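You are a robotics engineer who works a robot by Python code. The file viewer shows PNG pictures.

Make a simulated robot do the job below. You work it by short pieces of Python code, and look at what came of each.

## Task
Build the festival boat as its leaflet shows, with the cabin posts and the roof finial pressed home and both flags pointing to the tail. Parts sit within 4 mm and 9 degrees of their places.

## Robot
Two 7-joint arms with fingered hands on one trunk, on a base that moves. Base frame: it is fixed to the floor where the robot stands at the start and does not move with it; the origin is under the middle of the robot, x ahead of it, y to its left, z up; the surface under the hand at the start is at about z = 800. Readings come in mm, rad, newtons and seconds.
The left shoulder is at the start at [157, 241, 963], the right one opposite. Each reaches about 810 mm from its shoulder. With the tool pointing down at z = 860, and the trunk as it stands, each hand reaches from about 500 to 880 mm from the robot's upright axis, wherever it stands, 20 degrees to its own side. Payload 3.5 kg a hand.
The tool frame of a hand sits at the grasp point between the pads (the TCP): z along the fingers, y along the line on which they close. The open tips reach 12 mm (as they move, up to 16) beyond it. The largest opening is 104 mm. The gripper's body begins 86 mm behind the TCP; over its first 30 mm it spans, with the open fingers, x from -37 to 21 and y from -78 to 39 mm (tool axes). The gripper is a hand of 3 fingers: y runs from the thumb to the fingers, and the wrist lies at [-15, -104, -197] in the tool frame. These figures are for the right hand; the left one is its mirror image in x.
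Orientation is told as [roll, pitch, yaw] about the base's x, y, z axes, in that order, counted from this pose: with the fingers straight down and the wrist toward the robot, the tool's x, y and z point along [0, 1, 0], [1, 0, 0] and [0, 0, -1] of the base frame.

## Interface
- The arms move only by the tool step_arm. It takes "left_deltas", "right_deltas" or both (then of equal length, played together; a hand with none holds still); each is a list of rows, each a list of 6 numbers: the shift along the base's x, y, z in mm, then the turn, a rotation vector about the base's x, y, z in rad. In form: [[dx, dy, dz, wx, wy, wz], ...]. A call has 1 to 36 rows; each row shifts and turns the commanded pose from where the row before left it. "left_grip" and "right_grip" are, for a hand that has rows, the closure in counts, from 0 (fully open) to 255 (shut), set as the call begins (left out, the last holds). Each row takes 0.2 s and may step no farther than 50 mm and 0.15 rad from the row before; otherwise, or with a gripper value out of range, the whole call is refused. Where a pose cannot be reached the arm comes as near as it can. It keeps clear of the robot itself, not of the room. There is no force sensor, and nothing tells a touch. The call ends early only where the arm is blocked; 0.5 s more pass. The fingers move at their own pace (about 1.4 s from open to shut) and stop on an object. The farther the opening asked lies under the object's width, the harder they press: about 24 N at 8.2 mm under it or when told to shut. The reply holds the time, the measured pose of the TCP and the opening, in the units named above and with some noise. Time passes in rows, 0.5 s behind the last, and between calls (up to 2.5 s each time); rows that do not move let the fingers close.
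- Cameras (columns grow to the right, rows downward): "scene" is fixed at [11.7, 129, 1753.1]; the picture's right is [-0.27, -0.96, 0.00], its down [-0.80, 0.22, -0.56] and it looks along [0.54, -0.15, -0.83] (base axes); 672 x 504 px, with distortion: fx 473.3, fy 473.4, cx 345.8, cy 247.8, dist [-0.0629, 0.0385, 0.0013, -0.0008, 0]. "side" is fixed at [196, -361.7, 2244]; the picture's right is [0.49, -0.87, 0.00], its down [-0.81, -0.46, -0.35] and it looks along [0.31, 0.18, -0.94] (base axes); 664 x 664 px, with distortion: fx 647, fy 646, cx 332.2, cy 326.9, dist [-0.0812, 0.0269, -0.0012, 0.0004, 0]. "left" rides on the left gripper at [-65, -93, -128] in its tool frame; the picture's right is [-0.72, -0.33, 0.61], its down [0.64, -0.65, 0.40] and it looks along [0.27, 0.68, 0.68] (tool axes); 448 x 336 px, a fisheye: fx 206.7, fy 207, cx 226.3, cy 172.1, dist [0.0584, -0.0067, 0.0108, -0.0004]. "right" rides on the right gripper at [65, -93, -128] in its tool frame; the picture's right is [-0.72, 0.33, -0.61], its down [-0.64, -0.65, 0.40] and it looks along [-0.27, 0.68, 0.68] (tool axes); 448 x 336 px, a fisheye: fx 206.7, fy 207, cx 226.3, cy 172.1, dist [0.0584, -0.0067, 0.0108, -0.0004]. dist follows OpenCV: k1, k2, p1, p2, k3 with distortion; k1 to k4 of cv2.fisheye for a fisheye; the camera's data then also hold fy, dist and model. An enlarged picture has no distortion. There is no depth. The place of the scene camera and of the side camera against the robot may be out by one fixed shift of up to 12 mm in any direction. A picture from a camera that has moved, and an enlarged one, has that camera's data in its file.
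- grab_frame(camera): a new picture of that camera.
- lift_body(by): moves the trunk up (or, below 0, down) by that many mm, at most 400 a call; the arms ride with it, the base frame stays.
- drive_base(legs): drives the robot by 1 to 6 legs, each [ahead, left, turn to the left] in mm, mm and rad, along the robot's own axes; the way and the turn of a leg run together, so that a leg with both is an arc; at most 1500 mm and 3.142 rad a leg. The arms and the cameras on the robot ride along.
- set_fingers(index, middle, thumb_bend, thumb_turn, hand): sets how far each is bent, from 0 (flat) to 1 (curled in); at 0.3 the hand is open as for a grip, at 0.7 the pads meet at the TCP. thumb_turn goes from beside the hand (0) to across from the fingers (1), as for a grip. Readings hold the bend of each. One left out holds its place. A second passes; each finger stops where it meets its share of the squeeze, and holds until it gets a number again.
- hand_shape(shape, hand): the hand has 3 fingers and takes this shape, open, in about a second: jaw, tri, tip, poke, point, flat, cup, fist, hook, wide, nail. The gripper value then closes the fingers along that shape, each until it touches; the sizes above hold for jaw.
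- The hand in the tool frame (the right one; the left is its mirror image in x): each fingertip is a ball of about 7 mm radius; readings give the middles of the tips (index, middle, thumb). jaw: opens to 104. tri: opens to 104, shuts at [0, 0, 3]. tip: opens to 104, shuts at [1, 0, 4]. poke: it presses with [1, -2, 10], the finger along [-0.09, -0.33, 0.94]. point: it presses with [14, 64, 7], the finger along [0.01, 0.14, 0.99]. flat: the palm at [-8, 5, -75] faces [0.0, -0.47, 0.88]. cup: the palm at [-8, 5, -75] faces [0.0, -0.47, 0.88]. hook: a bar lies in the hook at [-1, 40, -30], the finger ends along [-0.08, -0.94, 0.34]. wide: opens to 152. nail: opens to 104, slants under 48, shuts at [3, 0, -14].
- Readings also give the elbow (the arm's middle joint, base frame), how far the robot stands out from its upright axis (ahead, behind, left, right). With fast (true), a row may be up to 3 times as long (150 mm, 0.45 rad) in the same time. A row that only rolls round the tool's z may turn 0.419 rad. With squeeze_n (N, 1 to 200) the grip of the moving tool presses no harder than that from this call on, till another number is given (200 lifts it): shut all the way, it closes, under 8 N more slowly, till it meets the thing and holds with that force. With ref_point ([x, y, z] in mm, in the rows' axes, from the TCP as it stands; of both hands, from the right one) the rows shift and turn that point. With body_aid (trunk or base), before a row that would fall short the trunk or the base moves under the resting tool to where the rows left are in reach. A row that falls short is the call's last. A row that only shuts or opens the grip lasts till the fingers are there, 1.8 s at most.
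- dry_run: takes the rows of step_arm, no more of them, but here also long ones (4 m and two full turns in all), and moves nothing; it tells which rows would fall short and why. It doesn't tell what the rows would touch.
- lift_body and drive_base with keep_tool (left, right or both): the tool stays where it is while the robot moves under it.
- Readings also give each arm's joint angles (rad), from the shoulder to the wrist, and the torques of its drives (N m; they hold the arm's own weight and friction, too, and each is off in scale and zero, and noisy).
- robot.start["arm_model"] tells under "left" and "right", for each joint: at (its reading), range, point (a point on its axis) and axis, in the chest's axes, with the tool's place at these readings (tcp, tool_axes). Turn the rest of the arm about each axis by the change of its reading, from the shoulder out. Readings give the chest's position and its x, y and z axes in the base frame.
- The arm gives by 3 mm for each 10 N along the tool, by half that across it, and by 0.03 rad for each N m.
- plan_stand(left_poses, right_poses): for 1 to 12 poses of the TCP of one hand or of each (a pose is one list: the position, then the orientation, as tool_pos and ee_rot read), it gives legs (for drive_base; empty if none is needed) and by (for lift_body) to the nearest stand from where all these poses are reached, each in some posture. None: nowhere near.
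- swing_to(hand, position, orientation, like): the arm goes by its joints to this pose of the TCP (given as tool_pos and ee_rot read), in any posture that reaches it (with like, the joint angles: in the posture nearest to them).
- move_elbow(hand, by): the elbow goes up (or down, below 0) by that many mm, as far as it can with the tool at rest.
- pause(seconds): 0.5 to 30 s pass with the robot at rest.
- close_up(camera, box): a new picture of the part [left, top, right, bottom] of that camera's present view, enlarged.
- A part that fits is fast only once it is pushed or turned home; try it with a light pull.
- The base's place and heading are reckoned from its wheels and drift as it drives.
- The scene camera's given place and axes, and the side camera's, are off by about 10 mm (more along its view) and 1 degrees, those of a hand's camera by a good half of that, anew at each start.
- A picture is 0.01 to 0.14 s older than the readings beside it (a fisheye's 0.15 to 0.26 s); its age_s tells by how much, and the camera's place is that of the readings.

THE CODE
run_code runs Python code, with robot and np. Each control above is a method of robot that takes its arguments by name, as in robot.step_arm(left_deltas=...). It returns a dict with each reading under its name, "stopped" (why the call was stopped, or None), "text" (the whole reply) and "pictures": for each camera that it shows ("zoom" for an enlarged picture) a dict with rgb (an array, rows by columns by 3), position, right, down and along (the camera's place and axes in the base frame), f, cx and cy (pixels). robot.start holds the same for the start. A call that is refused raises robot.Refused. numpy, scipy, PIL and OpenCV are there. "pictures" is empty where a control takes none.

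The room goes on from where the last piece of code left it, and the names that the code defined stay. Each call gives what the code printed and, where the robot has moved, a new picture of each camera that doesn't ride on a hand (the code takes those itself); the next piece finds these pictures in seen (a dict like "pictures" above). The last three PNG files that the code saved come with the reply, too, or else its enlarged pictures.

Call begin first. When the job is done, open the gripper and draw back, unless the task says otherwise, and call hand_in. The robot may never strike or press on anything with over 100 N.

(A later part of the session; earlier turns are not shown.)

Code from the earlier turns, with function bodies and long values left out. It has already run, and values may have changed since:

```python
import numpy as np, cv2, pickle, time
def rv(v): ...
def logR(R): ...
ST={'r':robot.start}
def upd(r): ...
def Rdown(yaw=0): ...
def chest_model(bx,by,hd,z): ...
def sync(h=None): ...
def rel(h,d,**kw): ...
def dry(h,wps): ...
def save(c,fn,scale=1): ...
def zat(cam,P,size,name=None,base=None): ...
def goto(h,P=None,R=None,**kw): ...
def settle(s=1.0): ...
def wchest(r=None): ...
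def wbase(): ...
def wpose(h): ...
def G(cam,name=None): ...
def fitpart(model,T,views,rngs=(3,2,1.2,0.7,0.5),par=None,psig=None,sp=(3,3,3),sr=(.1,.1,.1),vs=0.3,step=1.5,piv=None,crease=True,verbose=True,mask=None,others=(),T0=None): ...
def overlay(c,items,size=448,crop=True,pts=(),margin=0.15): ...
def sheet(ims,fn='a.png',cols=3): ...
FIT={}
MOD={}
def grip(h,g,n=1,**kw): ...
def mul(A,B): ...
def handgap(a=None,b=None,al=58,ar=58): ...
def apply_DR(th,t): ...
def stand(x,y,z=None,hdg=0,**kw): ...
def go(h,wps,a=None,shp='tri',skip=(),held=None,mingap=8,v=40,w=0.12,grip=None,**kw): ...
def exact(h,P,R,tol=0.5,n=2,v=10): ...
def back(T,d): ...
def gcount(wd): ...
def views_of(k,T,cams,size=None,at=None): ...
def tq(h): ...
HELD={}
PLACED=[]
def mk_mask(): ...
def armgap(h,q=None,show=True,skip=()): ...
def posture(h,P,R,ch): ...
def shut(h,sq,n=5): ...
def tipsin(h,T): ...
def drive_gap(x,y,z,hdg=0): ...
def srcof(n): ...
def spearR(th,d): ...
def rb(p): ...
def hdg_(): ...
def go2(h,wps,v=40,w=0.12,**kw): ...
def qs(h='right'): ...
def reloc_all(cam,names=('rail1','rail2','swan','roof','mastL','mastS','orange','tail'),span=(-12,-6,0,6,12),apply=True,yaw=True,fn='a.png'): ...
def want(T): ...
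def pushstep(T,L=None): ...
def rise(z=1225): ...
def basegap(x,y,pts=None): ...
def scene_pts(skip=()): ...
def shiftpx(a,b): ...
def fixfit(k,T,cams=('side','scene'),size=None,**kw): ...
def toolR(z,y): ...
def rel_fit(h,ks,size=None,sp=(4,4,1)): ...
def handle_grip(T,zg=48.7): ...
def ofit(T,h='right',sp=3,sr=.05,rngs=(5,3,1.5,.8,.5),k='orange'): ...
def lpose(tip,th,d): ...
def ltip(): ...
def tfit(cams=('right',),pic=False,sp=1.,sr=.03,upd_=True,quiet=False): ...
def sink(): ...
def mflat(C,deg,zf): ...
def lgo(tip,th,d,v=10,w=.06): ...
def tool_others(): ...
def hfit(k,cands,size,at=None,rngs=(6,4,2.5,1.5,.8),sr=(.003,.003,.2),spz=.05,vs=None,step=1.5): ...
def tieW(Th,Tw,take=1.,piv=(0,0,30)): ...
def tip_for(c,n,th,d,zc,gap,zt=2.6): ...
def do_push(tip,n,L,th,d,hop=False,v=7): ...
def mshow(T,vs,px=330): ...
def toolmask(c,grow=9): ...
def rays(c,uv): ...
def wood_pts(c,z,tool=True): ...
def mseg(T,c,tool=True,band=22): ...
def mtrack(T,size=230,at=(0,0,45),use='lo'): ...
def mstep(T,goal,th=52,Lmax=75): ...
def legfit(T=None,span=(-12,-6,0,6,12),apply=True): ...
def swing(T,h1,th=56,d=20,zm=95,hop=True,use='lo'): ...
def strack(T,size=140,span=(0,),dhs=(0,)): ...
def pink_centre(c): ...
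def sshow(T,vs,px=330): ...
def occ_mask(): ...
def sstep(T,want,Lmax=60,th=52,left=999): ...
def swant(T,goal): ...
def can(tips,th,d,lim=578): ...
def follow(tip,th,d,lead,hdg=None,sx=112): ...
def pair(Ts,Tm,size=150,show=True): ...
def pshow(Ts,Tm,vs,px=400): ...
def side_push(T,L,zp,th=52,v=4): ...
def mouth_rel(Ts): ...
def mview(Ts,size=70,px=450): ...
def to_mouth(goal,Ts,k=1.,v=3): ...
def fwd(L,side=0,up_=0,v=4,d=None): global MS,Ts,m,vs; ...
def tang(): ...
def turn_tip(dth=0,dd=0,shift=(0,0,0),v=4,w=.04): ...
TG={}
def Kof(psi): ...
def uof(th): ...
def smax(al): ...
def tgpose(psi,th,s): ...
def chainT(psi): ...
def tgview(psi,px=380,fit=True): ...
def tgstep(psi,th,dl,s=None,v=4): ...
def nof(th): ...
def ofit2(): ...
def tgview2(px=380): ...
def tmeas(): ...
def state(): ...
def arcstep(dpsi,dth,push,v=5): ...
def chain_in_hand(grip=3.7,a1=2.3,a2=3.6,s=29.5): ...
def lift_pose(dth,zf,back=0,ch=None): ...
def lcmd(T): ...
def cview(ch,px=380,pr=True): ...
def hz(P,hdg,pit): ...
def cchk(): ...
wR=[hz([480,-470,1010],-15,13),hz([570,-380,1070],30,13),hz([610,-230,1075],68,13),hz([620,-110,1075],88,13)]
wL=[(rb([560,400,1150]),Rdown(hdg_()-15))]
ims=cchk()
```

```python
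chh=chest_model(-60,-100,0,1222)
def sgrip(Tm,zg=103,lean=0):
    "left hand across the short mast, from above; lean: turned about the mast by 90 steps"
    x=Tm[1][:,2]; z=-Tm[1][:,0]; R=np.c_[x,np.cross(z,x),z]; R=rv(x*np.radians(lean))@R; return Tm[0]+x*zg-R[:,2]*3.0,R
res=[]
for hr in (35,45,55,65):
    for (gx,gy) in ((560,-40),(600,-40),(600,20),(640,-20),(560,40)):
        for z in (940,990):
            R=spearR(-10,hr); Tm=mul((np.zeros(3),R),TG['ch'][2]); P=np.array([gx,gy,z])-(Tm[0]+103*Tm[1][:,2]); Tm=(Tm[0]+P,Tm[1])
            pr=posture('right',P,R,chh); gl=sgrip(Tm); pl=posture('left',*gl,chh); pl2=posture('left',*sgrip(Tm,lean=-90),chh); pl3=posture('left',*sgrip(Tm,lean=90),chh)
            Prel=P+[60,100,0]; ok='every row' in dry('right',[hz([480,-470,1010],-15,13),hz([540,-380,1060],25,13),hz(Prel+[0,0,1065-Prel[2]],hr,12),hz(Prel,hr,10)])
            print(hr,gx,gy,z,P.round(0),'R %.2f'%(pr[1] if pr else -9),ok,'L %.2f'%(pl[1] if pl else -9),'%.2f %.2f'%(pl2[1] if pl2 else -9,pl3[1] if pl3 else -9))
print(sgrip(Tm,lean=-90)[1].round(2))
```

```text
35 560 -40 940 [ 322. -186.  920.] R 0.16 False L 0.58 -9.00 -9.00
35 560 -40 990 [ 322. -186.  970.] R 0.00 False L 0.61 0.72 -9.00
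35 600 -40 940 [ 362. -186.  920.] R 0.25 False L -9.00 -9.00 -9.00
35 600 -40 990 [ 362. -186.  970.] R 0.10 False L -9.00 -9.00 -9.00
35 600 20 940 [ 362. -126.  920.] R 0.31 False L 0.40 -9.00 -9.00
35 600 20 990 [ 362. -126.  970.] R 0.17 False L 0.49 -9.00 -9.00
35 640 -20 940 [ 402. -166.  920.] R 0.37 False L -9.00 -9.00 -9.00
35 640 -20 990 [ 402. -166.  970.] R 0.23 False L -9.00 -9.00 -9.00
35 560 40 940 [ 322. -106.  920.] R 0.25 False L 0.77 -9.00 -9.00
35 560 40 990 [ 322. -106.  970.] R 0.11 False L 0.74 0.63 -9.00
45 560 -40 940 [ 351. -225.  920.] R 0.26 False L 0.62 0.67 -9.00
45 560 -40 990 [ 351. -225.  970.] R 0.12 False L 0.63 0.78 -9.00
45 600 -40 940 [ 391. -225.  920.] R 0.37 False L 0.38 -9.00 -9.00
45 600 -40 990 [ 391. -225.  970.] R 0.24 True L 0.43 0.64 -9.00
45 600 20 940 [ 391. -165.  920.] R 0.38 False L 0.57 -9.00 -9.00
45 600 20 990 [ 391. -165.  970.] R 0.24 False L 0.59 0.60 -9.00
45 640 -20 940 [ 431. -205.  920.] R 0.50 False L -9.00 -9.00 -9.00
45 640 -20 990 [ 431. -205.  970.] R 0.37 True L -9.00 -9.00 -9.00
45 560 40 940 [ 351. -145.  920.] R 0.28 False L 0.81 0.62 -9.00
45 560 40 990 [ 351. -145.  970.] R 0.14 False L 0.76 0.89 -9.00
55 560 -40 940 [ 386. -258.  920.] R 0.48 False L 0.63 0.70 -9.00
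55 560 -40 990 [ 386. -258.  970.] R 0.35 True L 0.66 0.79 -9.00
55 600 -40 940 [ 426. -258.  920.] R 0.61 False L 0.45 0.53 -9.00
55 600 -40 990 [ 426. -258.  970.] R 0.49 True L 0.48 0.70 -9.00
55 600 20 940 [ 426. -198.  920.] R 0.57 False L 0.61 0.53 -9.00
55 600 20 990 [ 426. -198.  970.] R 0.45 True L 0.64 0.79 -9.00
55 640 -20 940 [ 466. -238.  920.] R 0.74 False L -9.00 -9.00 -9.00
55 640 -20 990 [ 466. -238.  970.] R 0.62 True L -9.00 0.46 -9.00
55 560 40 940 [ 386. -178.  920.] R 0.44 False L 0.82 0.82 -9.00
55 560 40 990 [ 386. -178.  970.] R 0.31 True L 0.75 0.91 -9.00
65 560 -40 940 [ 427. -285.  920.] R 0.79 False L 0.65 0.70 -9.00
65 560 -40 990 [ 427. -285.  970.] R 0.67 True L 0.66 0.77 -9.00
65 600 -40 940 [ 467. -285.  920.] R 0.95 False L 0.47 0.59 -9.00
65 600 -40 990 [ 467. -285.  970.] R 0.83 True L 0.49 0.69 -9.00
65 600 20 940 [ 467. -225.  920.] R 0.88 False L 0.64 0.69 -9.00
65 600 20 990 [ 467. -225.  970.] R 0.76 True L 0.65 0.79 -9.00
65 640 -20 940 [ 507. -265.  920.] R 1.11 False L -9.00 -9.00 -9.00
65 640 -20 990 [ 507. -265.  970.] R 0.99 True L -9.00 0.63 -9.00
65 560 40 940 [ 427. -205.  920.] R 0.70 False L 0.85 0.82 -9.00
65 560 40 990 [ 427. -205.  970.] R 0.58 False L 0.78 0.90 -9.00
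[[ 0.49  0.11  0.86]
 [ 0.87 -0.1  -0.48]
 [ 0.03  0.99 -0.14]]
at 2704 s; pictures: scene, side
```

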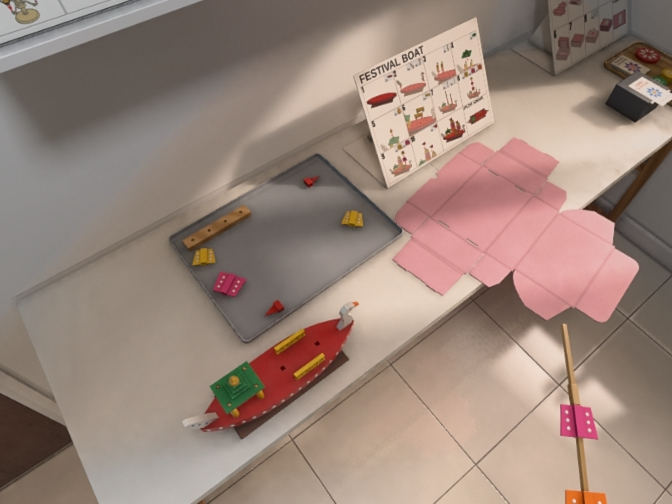

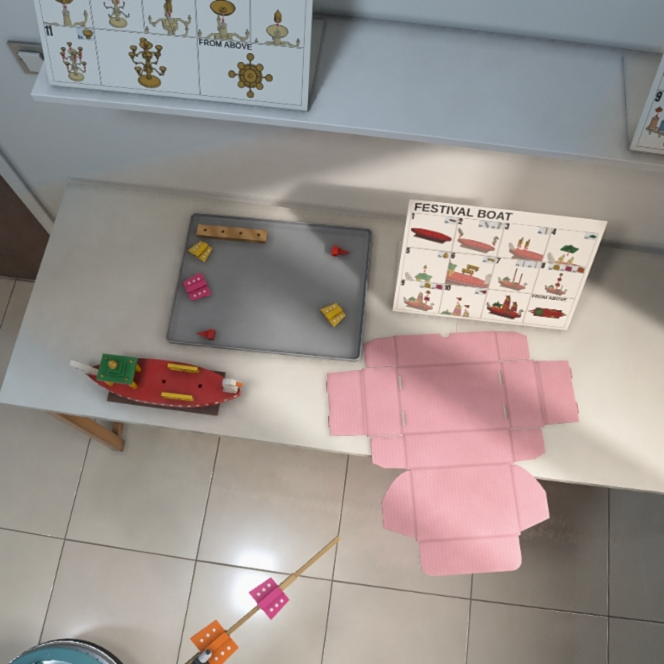

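```python
wR=[hz([480,-470,1010],-15,13),hz([540,-380,1060],25,13),hz([520,-190,1060],62,13)]
go2('right',wR,v=16,w=.05); settle(.5); ims=cchk(); qs()
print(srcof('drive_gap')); print(drive_gap(-60,-100,1222,0))
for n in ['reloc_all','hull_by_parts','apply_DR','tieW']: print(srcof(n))
sheet(ims)
```

```text
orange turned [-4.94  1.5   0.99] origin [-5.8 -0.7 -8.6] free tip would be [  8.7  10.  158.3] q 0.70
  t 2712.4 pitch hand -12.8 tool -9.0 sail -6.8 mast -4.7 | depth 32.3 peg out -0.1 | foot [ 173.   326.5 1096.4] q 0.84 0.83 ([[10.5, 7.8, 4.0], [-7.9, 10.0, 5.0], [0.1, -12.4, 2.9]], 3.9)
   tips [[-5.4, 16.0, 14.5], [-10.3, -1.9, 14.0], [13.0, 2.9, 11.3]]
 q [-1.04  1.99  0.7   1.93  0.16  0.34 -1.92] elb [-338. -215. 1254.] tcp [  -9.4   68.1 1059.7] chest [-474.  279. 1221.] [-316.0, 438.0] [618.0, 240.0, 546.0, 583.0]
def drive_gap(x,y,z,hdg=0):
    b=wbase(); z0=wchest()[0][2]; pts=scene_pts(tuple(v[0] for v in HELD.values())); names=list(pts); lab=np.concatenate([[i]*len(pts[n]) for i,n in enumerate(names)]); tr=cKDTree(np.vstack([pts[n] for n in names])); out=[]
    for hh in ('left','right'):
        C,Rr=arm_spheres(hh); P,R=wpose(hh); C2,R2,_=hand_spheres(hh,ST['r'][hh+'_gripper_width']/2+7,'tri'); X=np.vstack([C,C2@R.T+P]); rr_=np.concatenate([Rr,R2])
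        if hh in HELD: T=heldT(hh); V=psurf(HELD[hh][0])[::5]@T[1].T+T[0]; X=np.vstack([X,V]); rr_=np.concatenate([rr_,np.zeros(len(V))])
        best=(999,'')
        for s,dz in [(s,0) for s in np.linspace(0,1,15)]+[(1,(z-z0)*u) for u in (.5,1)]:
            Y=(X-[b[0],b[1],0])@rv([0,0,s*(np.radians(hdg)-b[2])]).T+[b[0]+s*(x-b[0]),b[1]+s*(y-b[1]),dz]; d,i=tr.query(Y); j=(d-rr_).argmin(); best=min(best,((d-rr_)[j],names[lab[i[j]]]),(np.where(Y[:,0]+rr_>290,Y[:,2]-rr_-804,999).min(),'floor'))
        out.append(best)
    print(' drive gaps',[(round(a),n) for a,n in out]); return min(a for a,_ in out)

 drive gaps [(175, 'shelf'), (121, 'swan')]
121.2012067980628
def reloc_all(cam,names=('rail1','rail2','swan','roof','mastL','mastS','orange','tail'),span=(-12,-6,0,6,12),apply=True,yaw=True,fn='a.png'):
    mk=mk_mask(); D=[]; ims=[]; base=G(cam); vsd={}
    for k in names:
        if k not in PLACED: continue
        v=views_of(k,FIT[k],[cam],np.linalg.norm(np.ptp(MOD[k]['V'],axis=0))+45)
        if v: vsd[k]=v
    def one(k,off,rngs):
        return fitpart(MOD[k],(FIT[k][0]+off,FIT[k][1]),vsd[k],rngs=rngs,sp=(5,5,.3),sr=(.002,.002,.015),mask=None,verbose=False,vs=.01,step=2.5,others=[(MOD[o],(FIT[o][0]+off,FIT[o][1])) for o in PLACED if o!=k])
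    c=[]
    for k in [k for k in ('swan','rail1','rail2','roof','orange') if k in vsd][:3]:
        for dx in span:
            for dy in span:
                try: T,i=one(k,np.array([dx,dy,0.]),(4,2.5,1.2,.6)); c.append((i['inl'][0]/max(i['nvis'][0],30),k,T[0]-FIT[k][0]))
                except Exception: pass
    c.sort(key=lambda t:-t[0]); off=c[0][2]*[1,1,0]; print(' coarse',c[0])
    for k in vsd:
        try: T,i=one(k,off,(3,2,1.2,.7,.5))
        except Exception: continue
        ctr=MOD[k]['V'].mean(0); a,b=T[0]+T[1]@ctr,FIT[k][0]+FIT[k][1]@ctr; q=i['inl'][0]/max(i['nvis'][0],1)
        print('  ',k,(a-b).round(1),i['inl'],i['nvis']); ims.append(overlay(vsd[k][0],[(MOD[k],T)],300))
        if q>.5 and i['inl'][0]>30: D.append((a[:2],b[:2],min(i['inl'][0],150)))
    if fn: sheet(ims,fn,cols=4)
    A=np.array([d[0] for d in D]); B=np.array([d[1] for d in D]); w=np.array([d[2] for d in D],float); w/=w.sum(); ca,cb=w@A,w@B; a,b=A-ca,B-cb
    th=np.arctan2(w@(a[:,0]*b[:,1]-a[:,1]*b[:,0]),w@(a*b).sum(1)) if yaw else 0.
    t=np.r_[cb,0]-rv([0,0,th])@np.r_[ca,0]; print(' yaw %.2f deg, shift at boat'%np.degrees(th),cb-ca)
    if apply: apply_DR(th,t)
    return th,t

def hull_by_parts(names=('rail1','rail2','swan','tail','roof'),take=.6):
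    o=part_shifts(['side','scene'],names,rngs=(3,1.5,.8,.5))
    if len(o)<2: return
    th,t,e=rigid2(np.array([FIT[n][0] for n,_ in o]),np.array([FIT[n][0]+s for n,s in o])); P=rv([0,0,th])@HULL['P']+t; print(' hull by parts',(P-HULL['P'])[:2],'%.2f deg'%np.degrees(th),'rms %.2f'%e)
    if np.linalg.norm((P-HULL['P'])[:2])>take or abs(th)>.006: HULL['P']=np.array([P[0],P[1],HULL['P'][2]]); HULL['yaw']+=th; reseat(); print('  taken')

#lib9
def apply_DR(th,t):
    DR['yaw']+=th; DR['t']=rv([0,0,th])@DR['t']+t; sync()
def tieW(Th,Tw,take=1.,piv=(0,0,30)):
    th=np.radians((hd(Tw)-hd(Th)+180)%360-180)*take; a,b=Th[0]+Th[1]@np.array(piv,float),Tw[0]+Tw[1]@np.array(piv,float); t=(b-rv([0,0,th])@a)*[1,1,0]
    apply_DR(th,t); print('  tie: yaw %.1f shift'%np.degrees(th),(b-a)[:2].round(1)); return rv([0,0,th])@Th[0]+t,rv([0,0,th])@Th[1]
at 2712 s; pictures: scene, side, a.png
```

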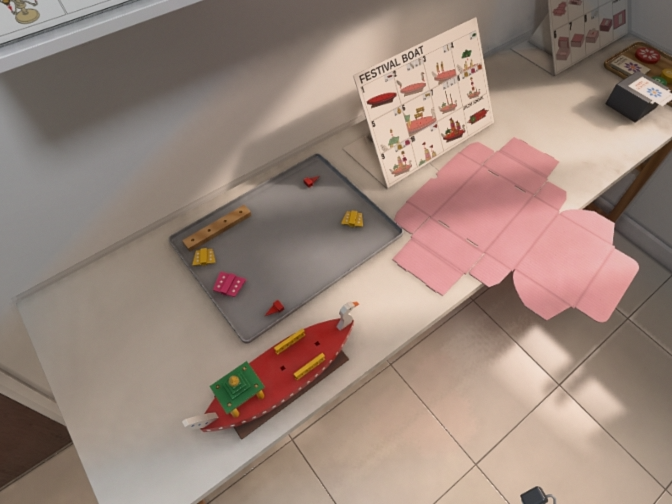

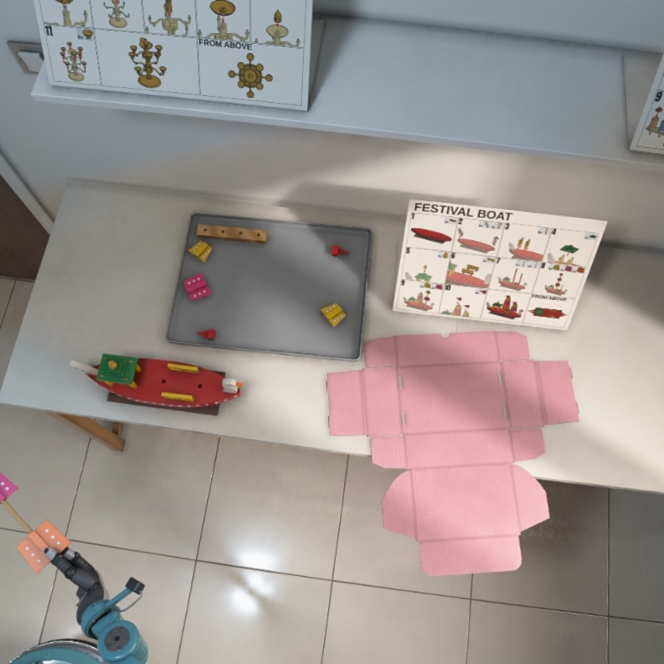

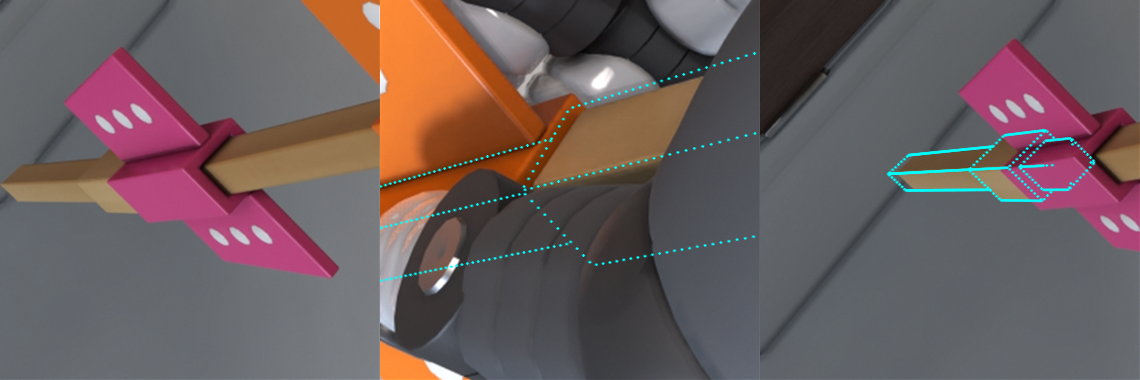

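```python
stand(-60,-100,None,0); settle(.6); ims=cchk(); qs(); sheet(ims,'b.png')
try: reloc_all('right',span=(-18,-9,0,9,18),apply=False)
except Exception as e: print('right',e)
c=G('left'); c2=G('right'); sheet([c['rgb'],c2['rgb']],'c.png')
```

```text
base [ -58.7  -115.88    0.  ] chest z 1221.0
  orange turned [-4.57  1.28  0.92] origin [-5.9 -0.  -8. ] free tip would be [  7.9   9.5 159. ] q 0.66
  t 2717.0 pitch hand -12.8 tool -9.4 sail -6.7 mast -4.7 | depth 33.5 peg out -0.1 | foot [ 631.3  -37.  1096.5] q 0.84 0.76 ([[10.5, 7.8, 4.0], [-7.9, 10.0, 5.0], [0.1, -12.4, 2.9]], 3.9)
   tips [[-4.8, 16.2, 13.8], [-9.7, -1.7, 13.3], [13.5, 3.1, 10.7]]
 q [-1.04  1.99  0.7   1.93  0.16  0.34 -1.92] elb [ 146. -601. 1254.] tcp [ 460.5 -302.6 1059.8] chest [ -14. -114. 1221.] [-316.0, 438.0] [618.0, 240.0, 546.0, 583.0]
 coarse (0.051470588235294115, 'swan', array([15.59, -7.33,  0.01]))
   rail1 [15.6 -7.3  0. ] [0] [181]
   rail2 [15.6 -7.3  0. ] [0] [213]
   swan [15.9 -6.4  0. ] [9] [136]
   roof [15.6 -7.3  0. ] [0] [332]
   tail [16.8 -7.2 -0. ] [1] [61]
right too many indices for array: array is 1-dimensional, but 2 were indexed
at 2717 s; pictures: scene, side, b.png, a.png, c.png
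```

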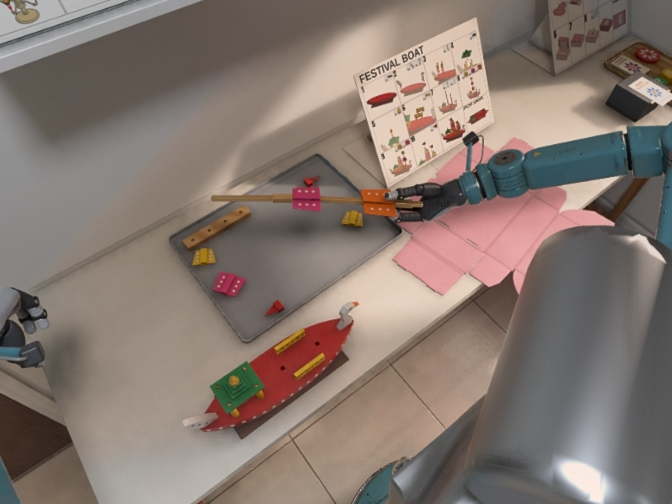

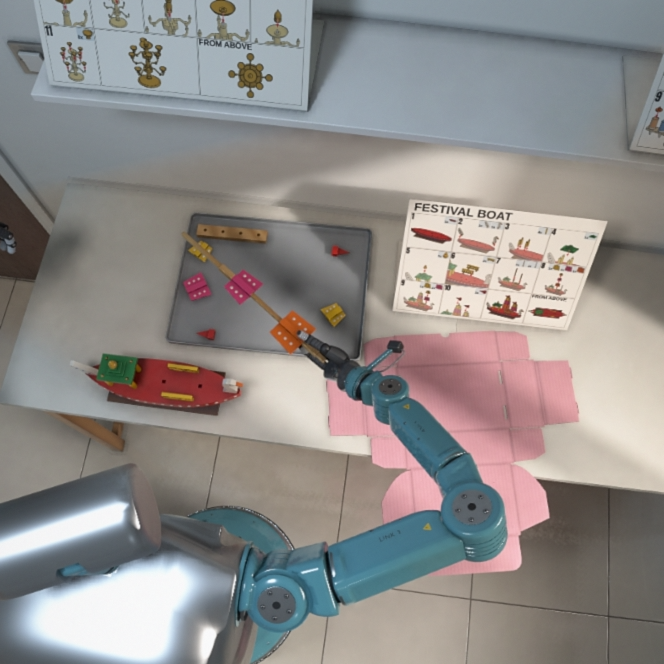

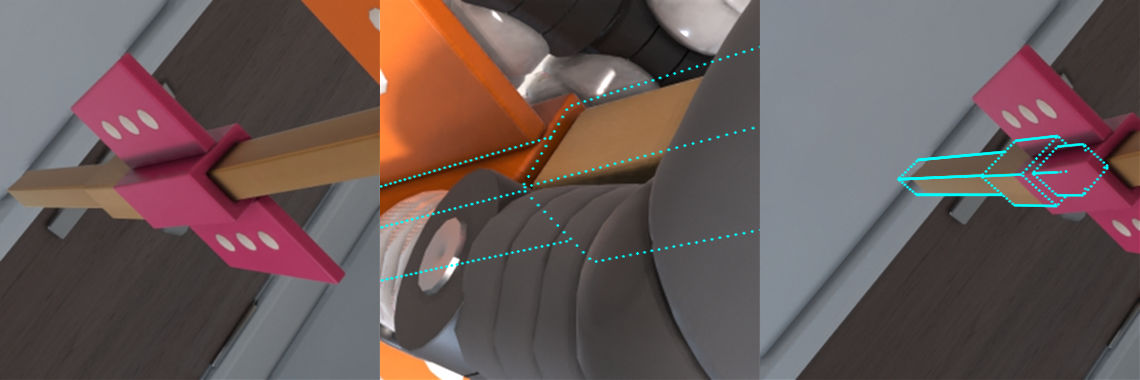

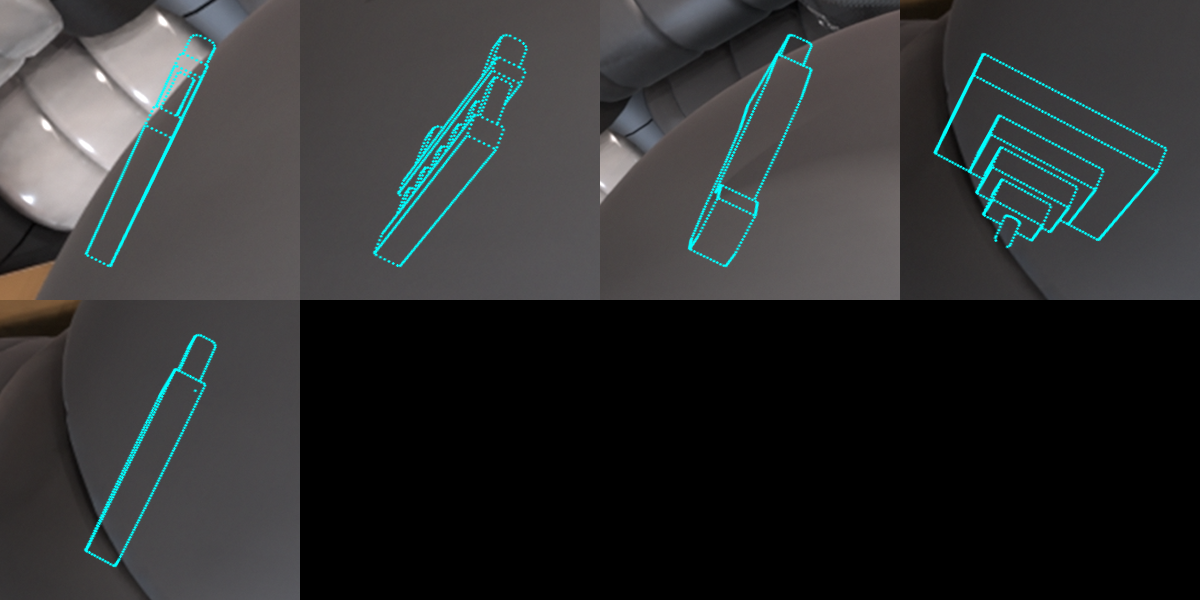

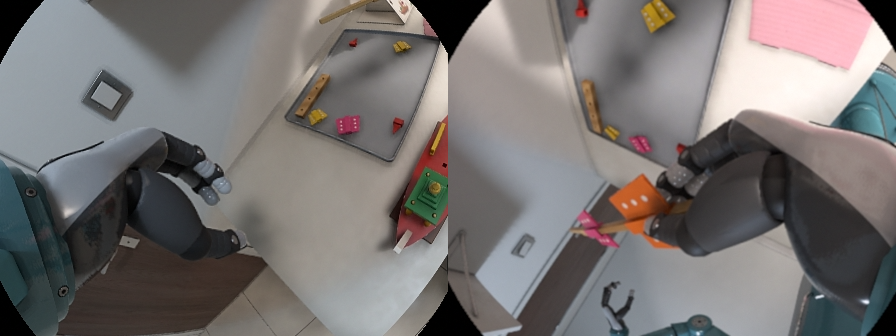

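```python
c=G('left'); P_=[FIT[k][0] for k in ('pink1','y1','y2','flag1','flag2','roof','rail1')]
print({k:k in FIT for k in ('pink1','y1','y2','flag1','flag2')})
im=overlay(c,[(MOD[k],FIT[k]) for k in ('pink1','y1','y2','flag1','flag2','roof','rail1','rail2','tail')],900,crop=True); save(im,'b.png')
```

```text
{'pink1': True, 'y1': True, 'y2': True, 'flag1': True, 'flag2': True}
at 2717 s; pictures: b.png
```

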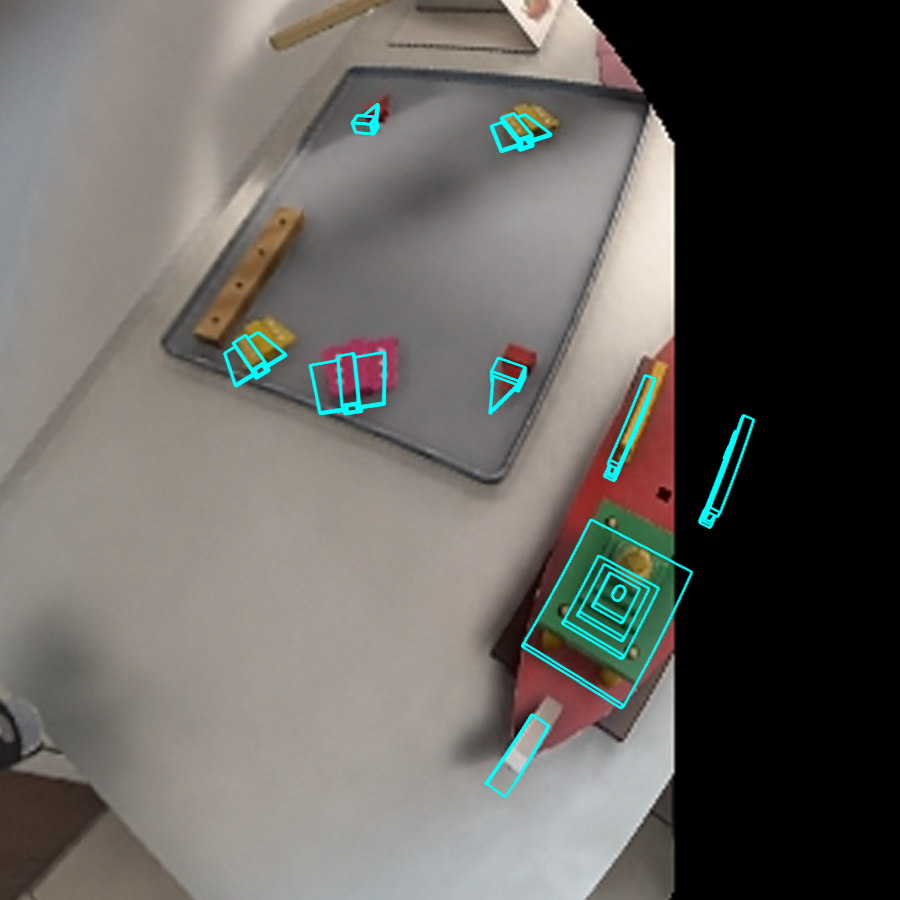

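```python
def reloc_any(cam,names,guess=(0,0),span=(-6,0,6),apply=True,fn='a.png',yaw=True):
    D=[]; ims=[]; g=np.r_[guess,0.]
    for k in names:
        v=views_of(k,(FIT[k][0]+g,FIT[k][1]),[cam],np.linalg.norm(np.ptp(MOD[k]['V'],axis=0))+45)
        if not v: continue
        c=[]
        for dx in span:
            for dy in span:
                try:
                    T,i=fitpart(MOD[k],(FIT[k][0]+g+[dx,dy,0],FIT[k][1]),v,rngs=(4,2.5,1.2,.6),sp=(5,5,.2),sr=(.002,.002,.015),mask=None,verbose=False,vs=.01,step=2.,others=[(MOD[o],(FIT[o][0]+g,FIT[o][1])) for o in PLACED if o!=k and k in PLACED]); c.append((i['inl'][0]/max(i['nvis'][0],30),i['inl'][0],T))
                except Exception: pass
        if not c: continue
        q,n,T=max(c,key=lambda t:t[0]); ctr=MOD[k]['V'].mean(0); a,b=T[0]+T[1]@ctr,FIT[k][0]+FIT[k][1]@ctr; print('  ',k,(a-b).round(1),'q %.2f n %d'%(q,n)); ims.append(overlay(v[0],[(MOD[k],T)],260))
        if q>.45 and n>20: D.append((a[:2],b[:2],min(n,120)))
    if fn: sheet(ims,fn,cols=4)
    A=np.array([d[0] for d in D]); B=np.array([d[1] for d in D]); w=np.array([d[2] for d in D],float); w/=w.sum(); ca,cb=w@A,w@B; a,b=A-ca,B-cb
    th=np.arctan2(w@(a[:,0]*b[:,1]-a[:,1]*b[:,0]),w@(a*b).sum(1)) if yaw and len(D)>1 else 0.
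    t=np.r_[cb,0]-rv([0,0,th])@np.r_[ca,0]; print(' yaw %.2f deg, shift'%np.degrees(th),(cb-ca).round(1),'res',np.linalg.norm((np.c_[A,0*A[:,0]]@rv([0,0,th]).T+t)[:,:2]-B,axis=1).round(1))
    if apply: apply_DR(th,t)
reloc_any('left',('pink1','y1','y2','flag1','flag2','roof','rail1','rail2'),(-3,-20)); print(wbase(),wpose('right')[0])
```

```text
pink1 [ -2.6 -16.5  -0. ] q 0.79 n 211
   y1 [ -2.4 -18.1   0.1] q 0.79 n 159
   y2 [ -6.9 -16.5  -0. ] q 0.77 n 173
   flag1 [ -3.3 -15.    0. ] q 0.64 n 98
   flag2 [ -6.6 -18.8  -0. ] q 0.81 n 104
   roof [ -0.7 -13.5  -0.1] q 0.67 n 244
   rail1 [ -3.2 -25.1   0. ] q 0.45 n 98
 yaw 0.76 deg, shift [ 3.7 16.4] res [0.3 0.2 0.  0.2 0.1 0.5]
[ -54.61 -108.33    0.01] [ 466.91 -288.15 1059.81]
at 2717 s; pictures: a.png
```

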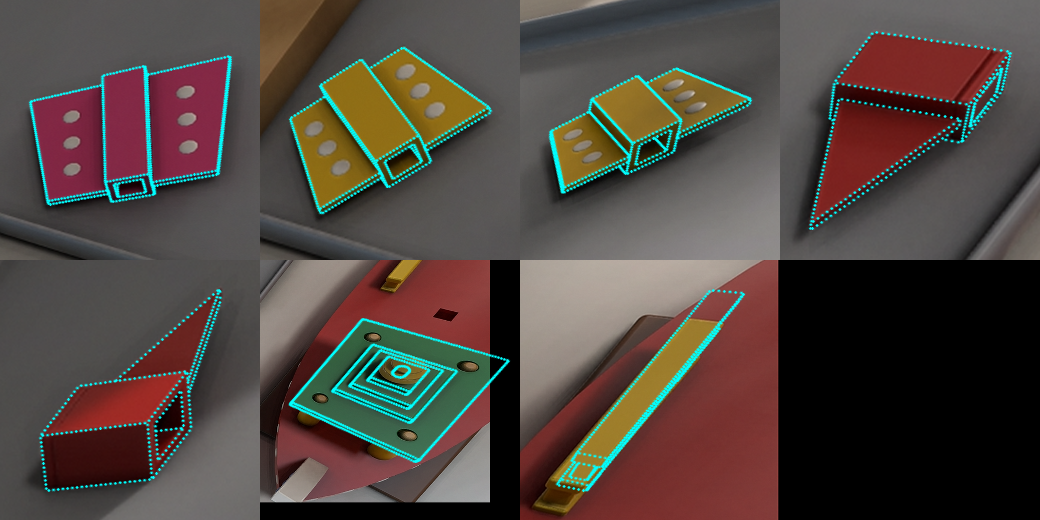

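```python
R=spearR(-9.5,62); Tm=mul((np.zeros(3),R),TG['ch'][2]); P=np.array([600,-20,990.])-(Tm[0]+115*Tm[1][:,2]); print(P)
go('right',[(P,R)],a=12,held=HELD['right'],v=12,w=.03); settle(.5); ims=cchk(); armgap('right')
Tm=TG['Tm']; gl=sgrip(Tm,115); print(gl, Tm[1].round(3))
pre=back(gl,45) if False else (gl[0]-gl[1][:,2]*45,gl[1])
wps=[(np.array([540,150,1120.]),Rdown(-25)),pre]
print(dry('left',wps)[:100]); print(handgap(pre,None,22,12), handgap(gl,None,22,12))
sheet(ims)
```

```text
[ 443.58 -263.78  972.02]
 gaps: swan 92.4 (part @4), floor 115.8 (palm @4), rail1 inf (index @0)
  orange turned [-5.11  1.59  1.08] origin [-5.9 -0.6 -8.3] free tip would be [  8.8  10.6 158.5] q 0.72
  t 2719.4 pitch hand -9.4 tool -5.5 sail -3.2 mast -1.1 | depth 32.7 peg out -0.1 | foot [617.6   2.5 988.3] q 0.87 0.79 ([[10.5, 7.8, 4.0], [-7.9, 10.0, 5.0], [0.1, -12.4, 2.9]], 3.9)
   tips [[-5.2, 16.2, 14.2], [-10.1, -1.7, 13.7], [13.1, 3.0, 10.9]]
 arm right floor 196, rim 255, swan 279
(array([602.25, -20.63, 990.72]), array([[ 0.56,  0.82, -0.1 ],
       [ 0.83, -0.56,  0.09],
       [ 0.02, -0.13, -0.99]])) [[ 0.1   0.82  0.56]
 [-0.09 -0.56  0.83]
 [ 0.99 -0.13  0.02]]
every row is in reach
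left fingertips at the last pose, as now bent (base frame): [[577.0, 235.0, 10
(np.float64(268.3), 'index', 'index') (np.float64(248.0), 'cam', 'thumb')
at 2719 s; pictures: scene, side, a.png
```

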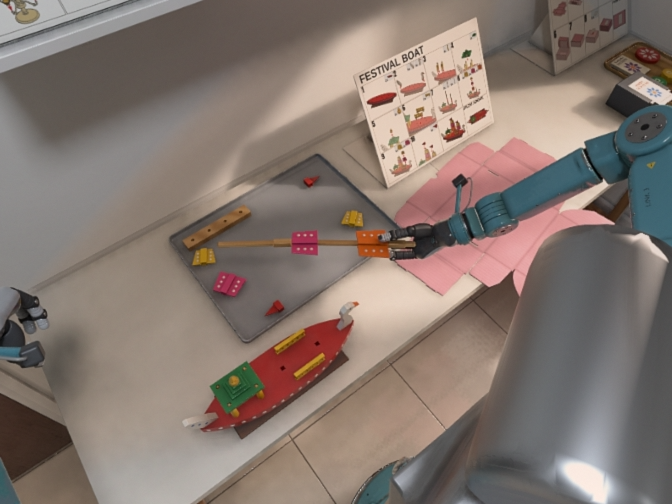

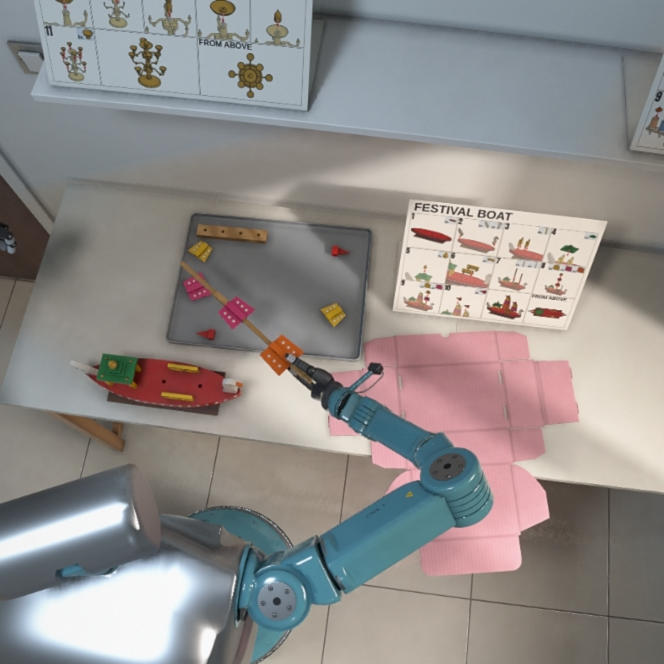

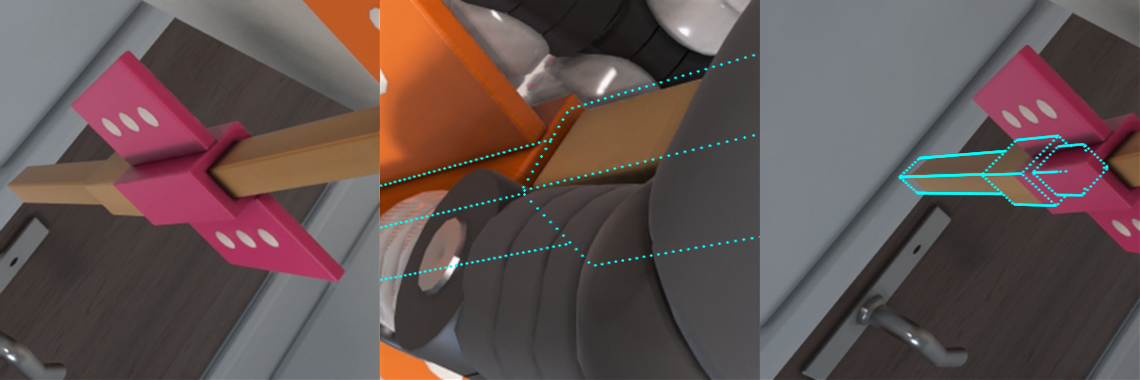

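```python
go('left',wps,a=25,v=35,w=.1); settle(.5)
def lfit(k,T,at,size,sp=3,sr=.04,others=(),rngs=(5,3,1.5,.8,.5),h='left',piv=None,cands=((0,0,0),)):
    vs=views_of(k,T,[h],size,at); best=None
    for c in cands:
        T2,i=fitpart(MOD[k],(T[0]+T[1]@np.array(c,float),T[1]),vs,rngs=rngs,sp=(sp,)*3,sr=(sr,)*3,mask=mk_mask(),verbose=False,vs=.01,step=1.2,others=others,piv=piv)
        if best is None or i['inl'][0]>best[1]['inl'][0]: best=(T2,i)
    T2,i=best; print('  ',k,'moved',(T2[0]+T2[1]@np.array(at,float)-T[0]-T[1]@np.array(at,float)).round(1),np.degrees(logR(T2[1]@T[1].T)).round(1),i['inl'],i['nvis'],'sd',i['sd'][:3].round(2)); return T2,vs
Tm2,vs=lfit('mastS',Tm,(0,0,80),170,others=[(MOD['pink2'],TG['Ts'])],cands=((0,0,0),(4,0,0),(-4,0,0),(0,4,0),(0,-4,0)))
Ts2,vs2=lfit('pink2',TG['Ts'],(0,0,25),100,others=[(MOD['mastS'],Tm2)],cands=((0,0,0),(4,0,0),(-4,0,0),(0,4,0),(0,-4,0)))
sheet([overlay(vs[0],[(MOD['mastS'],Tm2)],600,crop=False),overlay(vs2[0],[(MOD['pink2'],Ts2)],600,crop=False)])
print('peg out',(Tm2[0]-Ts2[0])@Ts2[1][:,2]-49.8)
```

```text
gaps: floor 216.4 (index @16), roof inf (index @0), finial inf (index @0)
   mastS moved [0.3 5.1 4.5] [-1.4 -1.4  0.8] [355] [409] sd [0.16 0.2  0.66]
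   pink2 moved [1.  2.2 0.9] [-0.  -1.5 -0. ] [307] [404] sd [0.05 0.13 0.27]
peg out 2.1670529213590797
at 2723 s; pictures: scene, side, a.png
```

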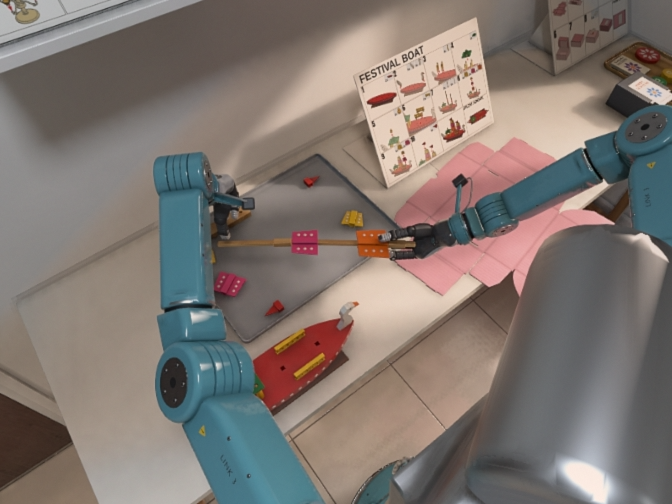

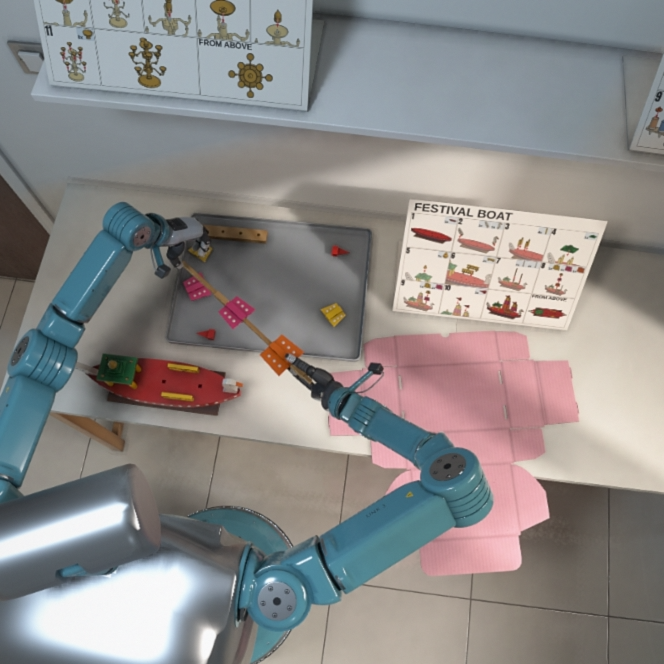

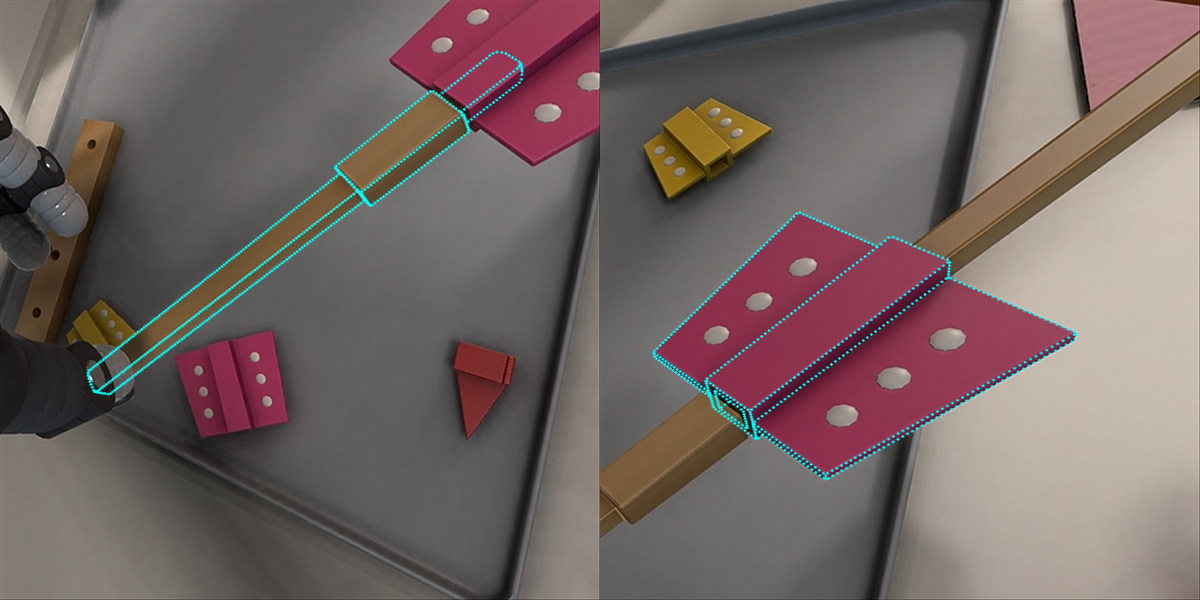

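```python
def mfit2(Tm,show=True):
    vs=views_of('mastS',Tm,['left'],170,(0,0,80))+[zat('right',Tm[0]+80*Tm[1][:,2],70)]+views_of('mastS',Tm,['scene'],190,(0,0,70))
    T2,i=fitpart(MOD['mastS'],Tm,vs,rngs=(4,2.5,1.5,.8,.5),sp=(3,3,3),sr=(.03,.03,.03),mask=mk_mask(),verbose=False,vs=[.01,1.2,2.],step=1.2,others=[(MOD['pink2'],Ts2)])
    print('  moved',(T2[0]+115*T2[1][:,2]-Tm[0]-115*Tm[1][:,2]).round(1),np.degrees(logR(T2[1]@Tm[1].T)).round(1),i['inl'],i['nvis'],np.linalg.norm(i['sh'],axis=1).round(1),'tips',np.round(tipsin('left',T2),1).tolist())
    return T2,[overlay(v,[(MOD['mastS'],(T2[0]+s,T2[1]))],420,crop=False) for v,s in zip(vs,i['sh'])]
Tm3,ims=mfit2(Tm2)
gl=sgrip(Tm3,112); goto('left',gl[0]-gl[1][:,2]*14,gl[1],v=10,w=.05); settle(.5)
Tm3,ims=mfit2(Tm3); gl=sgrip(Tm3,112); exact('left',gl[0],gl[1],v=6); Tm3,ims=mfit2(Tm3); sheet(ims)
```

```text
moved [ 0.2 -0.1 -0.6] [-0.6 -0.  -0.2] [351, 0, 359] [407, 101, 418] [0. 0. 3.] tips [[42.7, 30.5, 104.3], [42.0, 30.7, 122.8], [45.4, -19.8, 114.3]]
  moved [-0.2 -0.3 -1.6] [-0.7 -0.4 -0.2] [350, 0, 314] [393, 73, 373] [0.  1.1 1.6] tips [[13.1, 22.4, 100.7], [12.3, 22.4, 119.2], [13.9, -28.1, 110.2]]
  moved [-0.3 -0.5 -1.4] [ 0.4 -0.2  0.2] [332, 29, 316] [378, 48, 353] [0.  3.2 0.5] tips [[0.1, 23.5, 104.0], [-1.1, 23.6, 122.5], [0.3, -26.9, 113.8]]
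at 2727 s; pictures: scene, side, a.png
```

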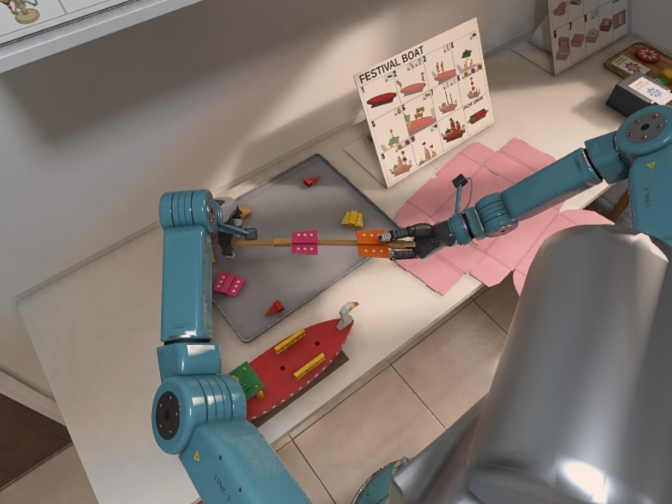

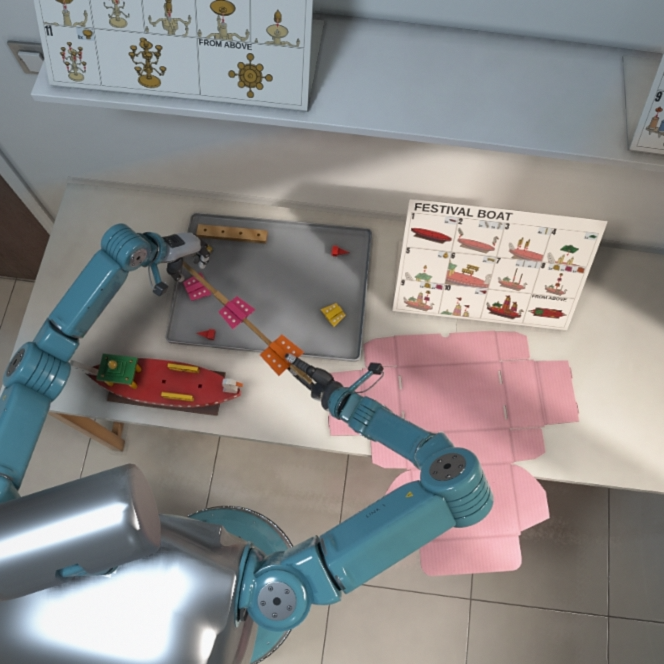

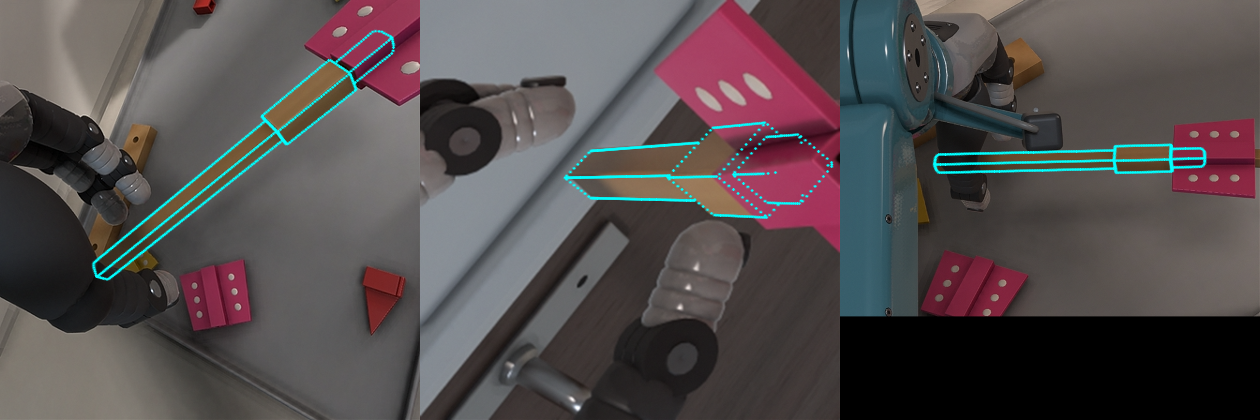

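```python
Pl,Rl=wpose('left'); rel('left',Rl[:,2]*.6+Rl[:,1]*0.7,v=3)
grip('left',gcount(18),n=2); r=shut('left',5); print(ST['r']['left_fingertips'],ST['r']['left_gripper_width'])
Tm3,ims=mfit2(Tm3); sheet(ims)
```

```text
[[-9.0, 6.6, 4.0], [9.3, 7.3, 4.1], [-0.8, -11.7, 3.1]] 3.1
  moved [-2.6  1.7 -0.5] [0.  0.4 0.4] [300, 17, 317] [348, 28, 370] [0.  2.8 0.7] tips [[-0.7, 9.7, 104.2], [-0.9, 10.5, 122.5], [0.1, -8.6, 112.6]]
at 2731 s; pictures: scene, side, a.png
```

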